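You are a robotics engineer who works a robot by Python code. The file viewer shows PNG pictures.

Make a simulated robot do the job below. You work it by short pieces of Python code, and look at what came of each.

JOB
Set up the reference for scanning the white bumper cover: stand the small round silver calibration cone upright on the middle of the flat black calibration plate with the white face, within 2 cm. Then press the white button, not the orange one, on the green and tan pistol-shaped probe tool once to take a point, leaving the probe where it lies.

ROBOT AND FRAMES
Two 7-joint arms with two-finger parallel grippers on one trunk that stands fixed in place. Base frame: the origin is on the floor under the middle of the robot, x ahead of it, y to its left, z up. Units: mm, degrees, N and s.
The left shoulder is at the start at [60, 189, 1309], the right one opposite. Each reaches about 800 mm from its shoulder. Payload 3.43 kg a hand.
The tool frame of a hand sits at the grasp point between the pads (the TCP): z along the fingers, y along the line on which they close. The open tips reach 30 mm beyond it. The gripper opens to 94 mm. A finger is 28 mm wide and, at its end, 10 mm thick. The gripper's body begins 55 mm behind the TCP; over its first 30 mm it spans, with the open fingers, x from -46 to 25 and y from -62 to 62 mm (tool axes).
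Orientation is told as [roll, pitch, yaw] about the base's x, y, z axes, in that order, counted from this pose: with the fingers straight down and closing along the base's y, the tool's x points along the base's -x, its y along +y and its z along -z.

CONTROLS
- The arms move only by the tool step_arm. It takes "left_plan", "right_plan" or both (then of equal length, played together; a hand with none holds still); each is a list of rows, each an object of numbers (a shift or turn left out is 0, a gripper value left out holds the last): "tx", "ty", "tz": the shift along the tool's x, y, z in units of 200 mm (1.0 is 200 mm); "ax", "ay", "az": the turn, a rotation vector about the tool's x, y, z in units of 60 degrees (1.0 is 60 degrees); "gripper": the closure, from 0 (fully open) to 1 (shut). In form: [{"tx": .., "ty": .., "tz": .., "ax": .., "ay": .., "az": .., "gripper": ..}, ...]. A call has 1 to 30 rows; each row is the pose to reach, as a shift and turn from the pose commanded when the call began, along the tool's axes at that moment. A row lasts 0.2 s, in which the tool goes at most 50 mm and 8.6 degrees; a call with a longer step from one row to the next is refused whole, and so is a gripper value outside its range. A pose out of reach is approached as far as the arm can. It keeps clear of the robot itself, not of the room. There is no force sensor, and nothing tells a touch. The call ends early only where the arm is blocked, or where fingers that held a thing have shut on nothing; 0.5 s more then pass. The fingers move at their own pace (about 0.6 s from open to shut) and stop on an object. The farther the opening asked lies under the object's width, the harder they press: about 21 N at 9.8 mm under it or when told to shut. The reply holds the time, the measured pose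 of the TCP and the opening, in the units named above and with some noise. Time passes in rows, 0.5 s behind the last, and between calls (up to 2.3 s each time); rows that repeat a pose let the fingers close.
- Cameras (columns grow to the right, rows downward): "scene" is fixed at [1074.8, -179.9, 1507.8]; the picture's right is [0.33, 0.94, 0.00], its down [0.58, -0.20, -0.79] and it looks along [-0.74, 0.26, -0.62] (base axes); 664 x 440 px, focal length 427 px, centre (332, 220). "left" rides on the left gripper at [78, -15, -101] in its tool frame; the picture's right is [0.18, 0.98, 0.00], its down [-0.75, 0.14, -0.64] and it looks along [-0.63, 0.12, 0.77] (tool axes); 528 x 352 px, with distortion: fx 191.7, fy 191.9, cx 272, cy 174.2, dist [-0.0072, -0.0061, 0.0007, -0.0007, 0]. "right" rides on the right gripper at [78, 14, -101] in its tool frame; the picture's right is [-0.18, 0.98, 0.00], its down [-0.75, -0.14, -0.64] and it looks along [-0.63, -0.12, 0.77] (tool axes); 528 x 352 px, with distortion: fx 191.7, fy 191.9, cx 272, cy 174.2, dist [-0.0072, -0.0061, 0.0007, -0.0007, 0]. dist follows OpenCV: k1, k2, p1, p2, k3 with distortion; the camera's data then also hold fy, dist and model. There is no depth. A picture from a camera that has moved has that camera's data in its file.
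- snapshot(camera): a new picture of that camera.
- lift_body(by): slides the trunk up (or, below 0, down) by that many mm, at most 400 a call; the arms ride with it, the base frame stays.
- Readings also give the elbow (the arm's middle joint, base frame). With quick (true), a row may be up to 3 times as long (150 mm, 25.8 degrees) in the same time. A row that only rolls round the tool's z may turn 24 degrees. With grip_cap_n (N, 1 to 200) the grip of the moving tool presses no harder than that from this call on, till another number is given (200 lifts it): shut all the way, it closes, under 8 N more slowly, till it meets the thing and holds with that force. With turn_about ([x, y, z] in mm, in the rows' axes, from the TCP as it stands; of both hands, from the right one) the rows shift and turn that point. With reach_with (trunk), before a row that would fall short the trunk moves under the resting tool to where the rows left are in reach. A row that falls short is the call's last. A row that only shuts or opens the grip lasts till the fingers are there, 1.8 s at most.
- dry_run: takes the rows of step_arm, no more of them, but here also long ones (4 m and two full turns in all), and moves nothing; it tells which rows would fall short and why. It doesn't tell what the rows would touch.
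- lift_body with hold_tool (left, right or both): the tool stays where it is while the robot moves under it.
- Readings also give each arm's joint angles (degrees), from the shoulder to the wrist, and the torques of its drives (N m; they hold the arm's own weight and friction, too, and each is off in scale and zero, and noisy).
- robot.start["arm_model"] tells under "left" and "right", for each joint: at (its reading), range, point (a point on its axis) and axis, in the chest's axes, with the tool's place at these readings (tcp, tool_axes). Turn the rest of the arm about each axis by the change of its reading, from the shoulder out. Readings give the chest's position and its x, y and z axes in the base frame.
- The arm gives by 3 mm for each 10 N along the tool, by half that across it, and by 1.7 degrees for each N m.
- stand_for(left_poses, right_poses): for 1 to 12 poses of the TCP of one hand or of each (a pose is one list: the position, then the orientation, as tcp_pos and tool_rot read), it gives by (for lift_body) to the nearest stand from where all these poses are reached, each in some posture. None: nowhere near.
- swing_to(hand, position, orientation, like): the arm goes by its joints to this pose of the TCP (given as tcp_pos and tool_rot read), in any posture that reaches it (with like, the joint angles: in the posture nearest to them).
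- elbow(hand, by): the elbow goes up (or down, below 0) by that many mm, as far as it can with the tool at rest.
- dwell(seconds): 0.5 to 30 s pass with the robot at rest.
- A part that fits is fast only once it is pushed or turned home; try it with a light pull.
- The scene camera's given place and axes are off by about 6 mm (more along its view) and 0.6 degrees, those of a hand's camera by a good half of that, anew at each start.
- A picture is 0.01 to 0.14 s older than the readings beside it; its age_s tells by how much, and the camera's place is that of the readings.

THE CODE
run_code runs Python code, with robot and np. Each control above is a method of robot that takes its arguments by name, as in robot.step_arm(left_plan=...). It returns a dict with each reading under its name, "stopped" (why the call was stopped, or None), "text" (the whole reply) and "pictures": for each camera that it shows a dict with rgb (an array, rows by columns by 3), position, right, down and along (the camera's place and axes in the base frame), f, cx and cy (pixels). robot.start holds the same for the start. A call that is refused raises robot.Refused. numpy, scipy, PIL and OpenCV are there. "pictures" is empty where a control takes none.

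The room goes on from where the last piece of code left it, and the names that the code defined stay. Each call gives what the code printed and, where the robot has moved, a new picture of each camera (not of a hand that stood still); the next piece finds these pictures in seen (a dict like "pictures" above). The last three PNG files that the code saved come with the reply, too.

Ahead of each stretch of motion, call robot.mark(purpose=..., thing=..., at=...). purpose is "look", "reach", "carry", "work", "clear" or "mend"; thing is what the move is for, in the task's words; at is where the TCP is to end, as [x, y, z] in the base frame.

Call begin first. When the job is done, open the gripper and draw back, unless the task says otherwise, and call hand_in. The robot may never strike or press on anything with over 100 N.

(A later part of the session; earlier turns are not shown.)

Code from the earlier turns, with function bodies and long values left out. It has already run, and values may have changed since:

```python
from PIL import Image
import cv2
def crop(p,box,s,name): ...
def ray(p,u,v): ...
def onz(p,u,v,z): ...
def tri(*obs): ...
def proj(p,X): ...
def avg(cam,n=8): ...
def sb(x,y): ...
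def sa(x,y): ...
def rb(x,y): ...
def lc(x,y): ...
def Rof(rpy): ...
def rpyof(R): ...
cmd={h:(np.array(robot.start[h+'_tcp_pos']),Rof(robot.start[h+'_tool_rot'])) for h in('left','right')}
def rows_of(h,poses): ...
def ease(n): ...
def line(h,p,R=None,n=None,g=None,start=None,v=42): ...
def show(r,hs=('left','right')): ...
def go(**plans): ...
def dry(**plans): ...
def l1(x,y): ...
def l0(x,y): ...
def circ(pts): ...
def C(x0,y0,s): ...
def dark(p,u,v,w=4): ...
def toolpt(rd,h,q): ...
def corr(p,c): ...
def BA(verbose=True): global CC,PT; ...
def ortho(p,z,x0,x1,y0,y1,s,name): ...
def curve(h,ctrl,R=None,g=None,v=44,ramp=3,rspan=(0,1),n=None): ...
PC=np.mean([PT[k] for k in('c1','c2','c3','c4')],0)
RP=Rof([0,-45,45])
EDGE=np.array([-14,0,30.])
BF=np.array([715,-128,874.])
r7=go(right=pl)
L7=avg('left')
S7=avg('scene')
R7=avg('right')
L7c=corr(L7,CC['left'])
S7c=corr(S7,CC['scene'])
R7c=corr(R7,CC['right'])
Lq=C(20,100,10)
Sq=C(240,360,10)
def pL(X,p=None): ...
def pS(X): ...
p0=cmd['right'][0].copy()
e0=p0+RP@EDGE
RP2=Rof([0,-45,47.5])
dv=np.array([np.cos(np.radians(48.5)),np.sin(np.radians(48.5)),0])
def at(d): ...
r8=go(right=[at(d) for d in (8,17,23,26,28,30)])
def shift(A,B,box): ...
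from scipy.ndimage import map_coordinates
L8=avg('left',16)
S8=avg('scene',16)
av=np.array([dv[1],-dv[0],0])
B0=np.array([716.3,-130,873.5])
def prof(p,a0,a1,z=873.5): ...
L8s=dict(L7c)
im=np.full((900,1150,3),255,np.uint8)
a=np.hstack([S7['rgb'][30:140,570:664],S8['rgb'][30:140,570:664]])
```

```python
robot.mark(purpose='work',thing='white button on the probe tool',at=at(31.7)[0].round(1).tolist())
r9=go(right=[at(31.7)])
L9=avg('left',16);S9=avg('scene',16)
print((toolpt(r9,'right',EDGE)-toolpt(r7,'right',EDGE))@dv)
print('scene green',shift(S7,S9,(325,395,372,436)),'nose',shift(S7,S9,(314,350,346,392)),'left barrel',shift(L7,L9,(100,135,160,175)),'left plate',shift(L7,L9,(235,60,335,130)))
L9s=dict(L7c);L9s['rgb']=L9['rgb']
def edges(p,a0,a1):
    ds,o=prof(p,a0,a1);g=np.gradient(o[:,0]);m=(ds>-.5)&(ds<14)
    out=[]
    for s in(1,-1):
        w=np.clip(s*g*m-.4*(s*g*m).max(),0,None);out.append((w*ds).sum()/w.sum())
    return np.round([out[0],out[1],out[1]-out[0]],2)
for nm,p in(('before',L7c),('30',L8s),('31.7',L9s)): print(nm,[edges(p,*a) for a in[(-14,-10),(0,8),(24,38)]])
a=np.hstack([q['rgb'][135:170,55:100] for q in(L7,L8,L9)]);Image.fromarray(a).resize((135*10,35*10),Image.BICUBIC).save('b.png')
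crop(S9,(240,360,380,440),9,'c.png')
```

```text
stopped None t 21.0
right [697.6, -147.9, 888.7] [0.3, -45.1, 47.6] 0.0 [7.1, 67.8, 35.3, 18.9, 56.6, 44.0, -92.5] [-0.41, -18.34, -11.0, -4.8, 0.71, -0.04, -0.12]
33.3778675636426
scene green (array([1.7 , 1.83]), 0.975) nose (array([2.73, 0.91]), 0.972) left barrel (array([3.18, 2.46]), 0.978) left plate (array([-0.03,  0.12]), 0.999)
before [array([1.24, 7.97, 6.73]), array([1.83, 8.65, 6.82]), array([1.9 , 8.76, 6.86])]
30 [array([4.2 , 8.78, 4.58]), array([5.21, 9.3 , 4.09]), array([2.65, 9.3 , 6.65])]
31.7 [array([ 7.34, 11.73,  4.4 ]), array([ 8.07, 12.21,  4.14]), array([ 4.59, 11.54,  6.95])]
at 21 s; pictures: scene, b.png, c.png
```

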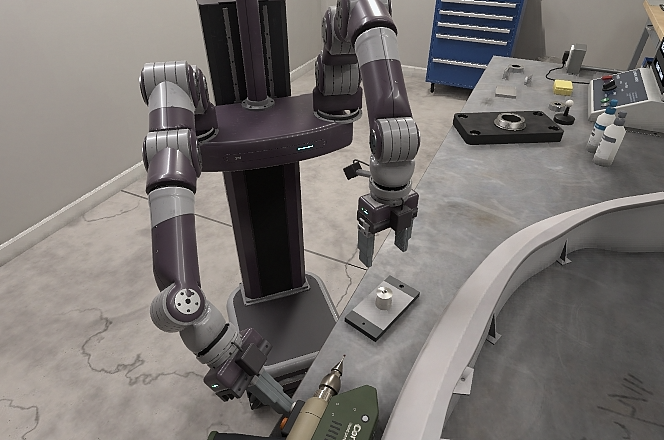

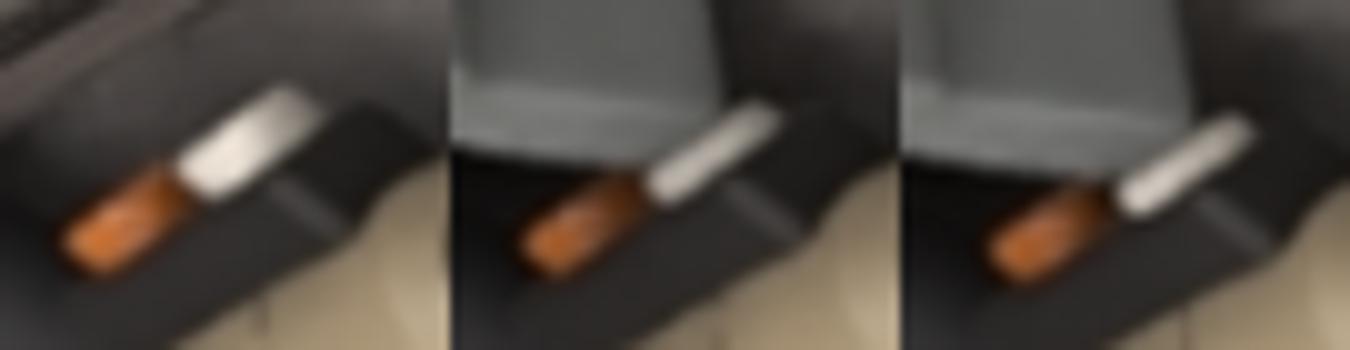

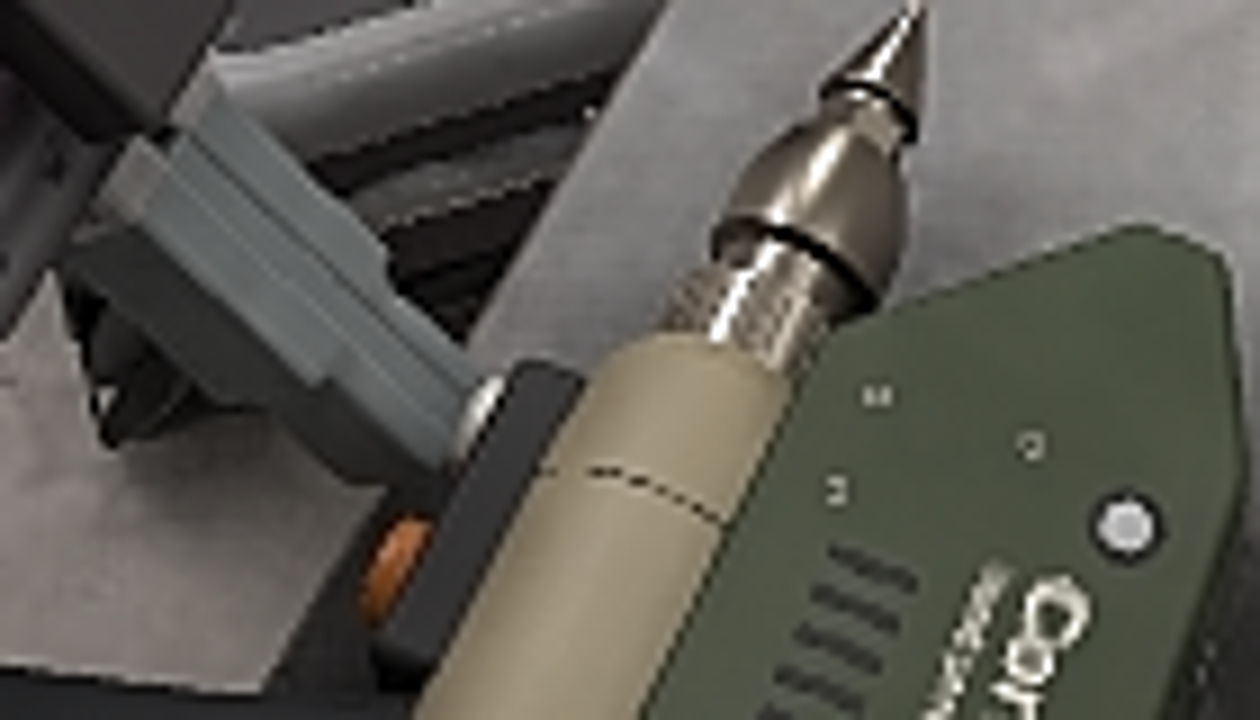

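```python
pe=at(-75)[0]+[0,0,70]
pl=curve('right',[at(-35)[0],pe],v=30,ramp=2)
pl=[(p,R,1.0 if i<len(pl)-3 else 0.0) for i,(p,R,g) in enumerate(pl)]
print([(p.round().tolist(),g) for p,R,g in pl])
t=robot.dry_run(right_plan=rows_of('right',pl))['text'];print(t)
if 'every row' in t:
    robot.mark(purpose='clear',thing='white button on the probe tool',at=pe.round(1).tolist())
    r10=go(right=pl)
    L10=avg('left',16);S10=avg('scene');R10=avg('right')
    print('scene green',shift(S7,S10,(325,395,372,436)),'nose',shift(S7,S10,(314,350,346,392)))
    q=dict(L7c);q['rgb']=L10['rgb'];print([edges(q,*a) for a in[(-14,-10),(0,8),(24,38)]])
    print('cone',tri((corr(S10,CC['scene']),*C(330,240,9)(490,464)),(corr(L10,CC['left']),*dark(L10,266,118,6))),'plate',PC)
    crop(S10,(260,260,440,440),6,'a.png');crop(L10,(30,50,350,200),4,'b.png')
```

```text
[([691.0, -155.0, 889.0], 1.0), ([679.0, -168.0, 891.0], 1.0), ([662.0, -187.0, 901.0], 1.0), ([648.0, -203.0, 916.0], 1.0), ([636.0, -217.0, 936.0], 0.0), ([629.0, -225.0, 951.0], 0.0), ([626.0, -228.0, 958.0], 0.0)]
every row is in reach
stopped None t 23.5
right [624.7, -228.1, 956.4] [-0.2, -45.1, 47.8] 94.2 [17.4, 36.2, 59.2, 31.2, 58.9, 48.4, -104.4] [-0.11, -15.35, -11.22, -4.38, 0.46, 0.24, -0.07]
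scene green (array([1.72, 1.82]), 0.975) nose (array([2.74, 0.92]), 0.972)
[array([ 4.58, 11.68,  7.1 ]), array([ 5.35, 12.37,  7.03]), array([ 4.42, 11.75,  7.33])]
cone (array([563.9, 103.4, 899.3]), [0.0, 0.0]) plate [563.74248826 104.35280737 860.28414446]
at 24 s; pictures: scene, right, a.png, b.png
```

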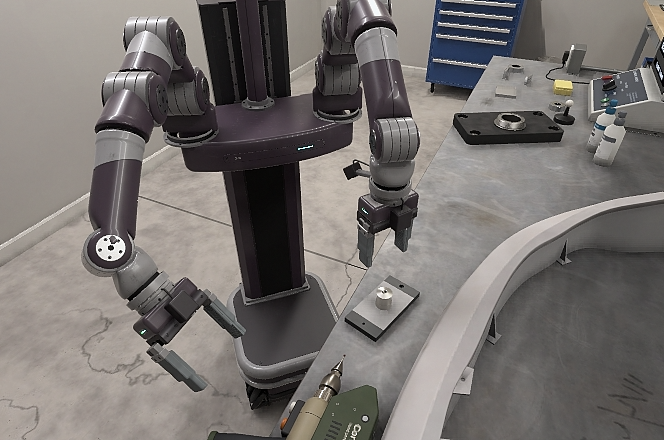

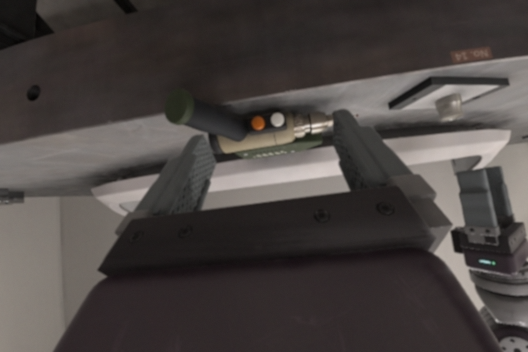

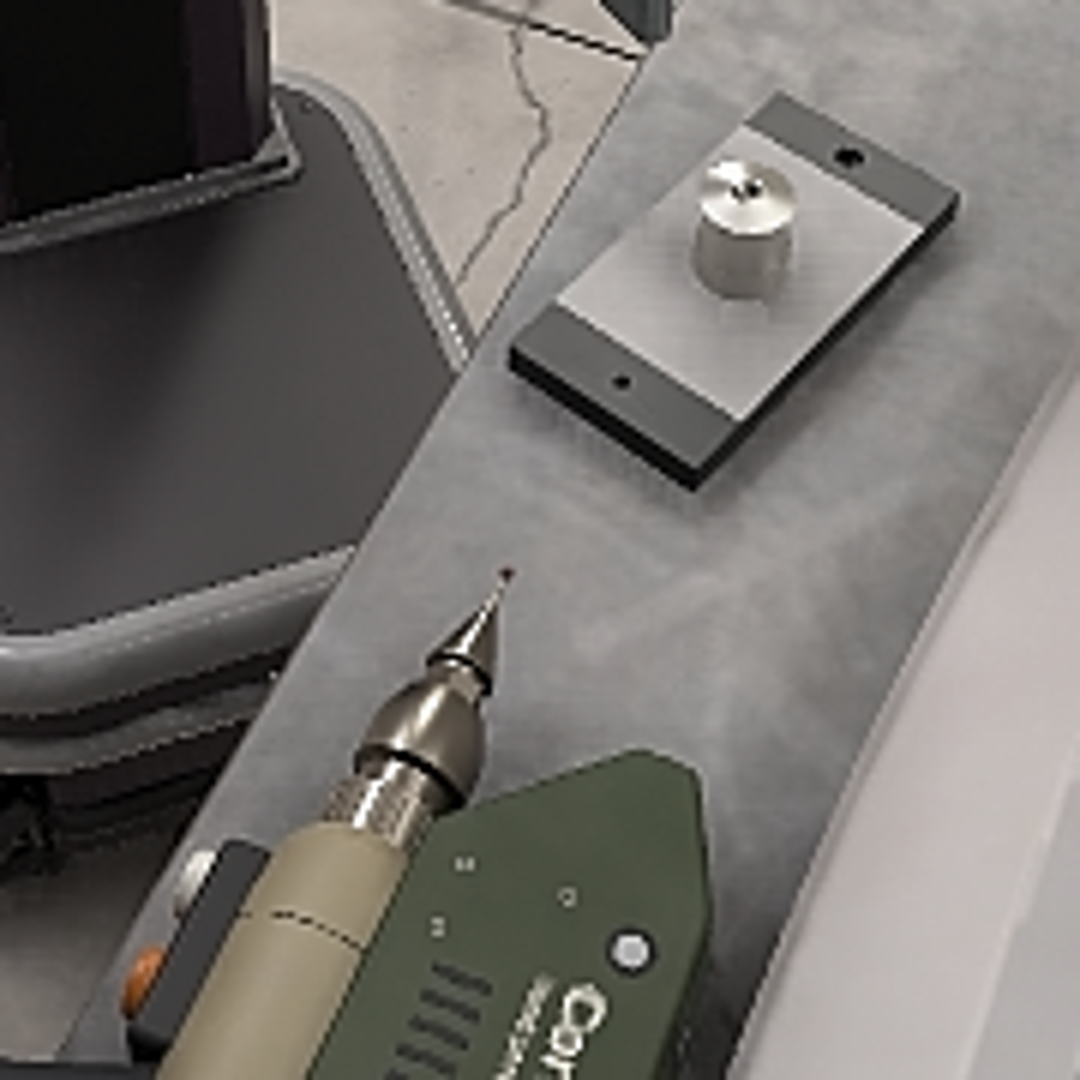

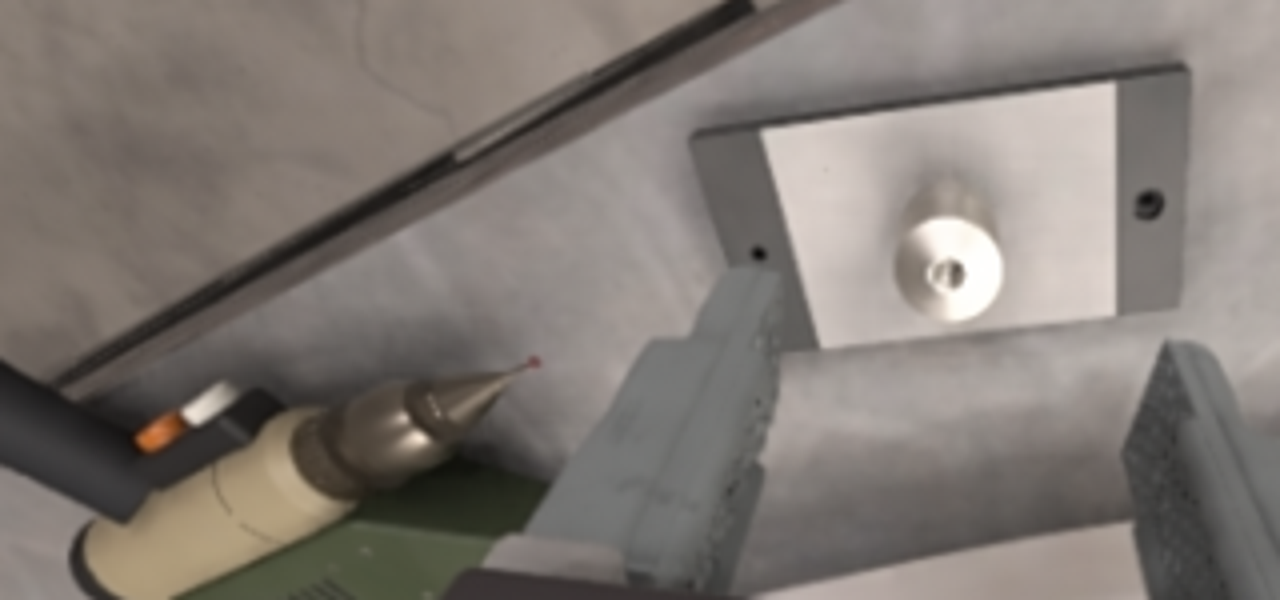

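Request:
hand_in()

```text
Handed in.
```

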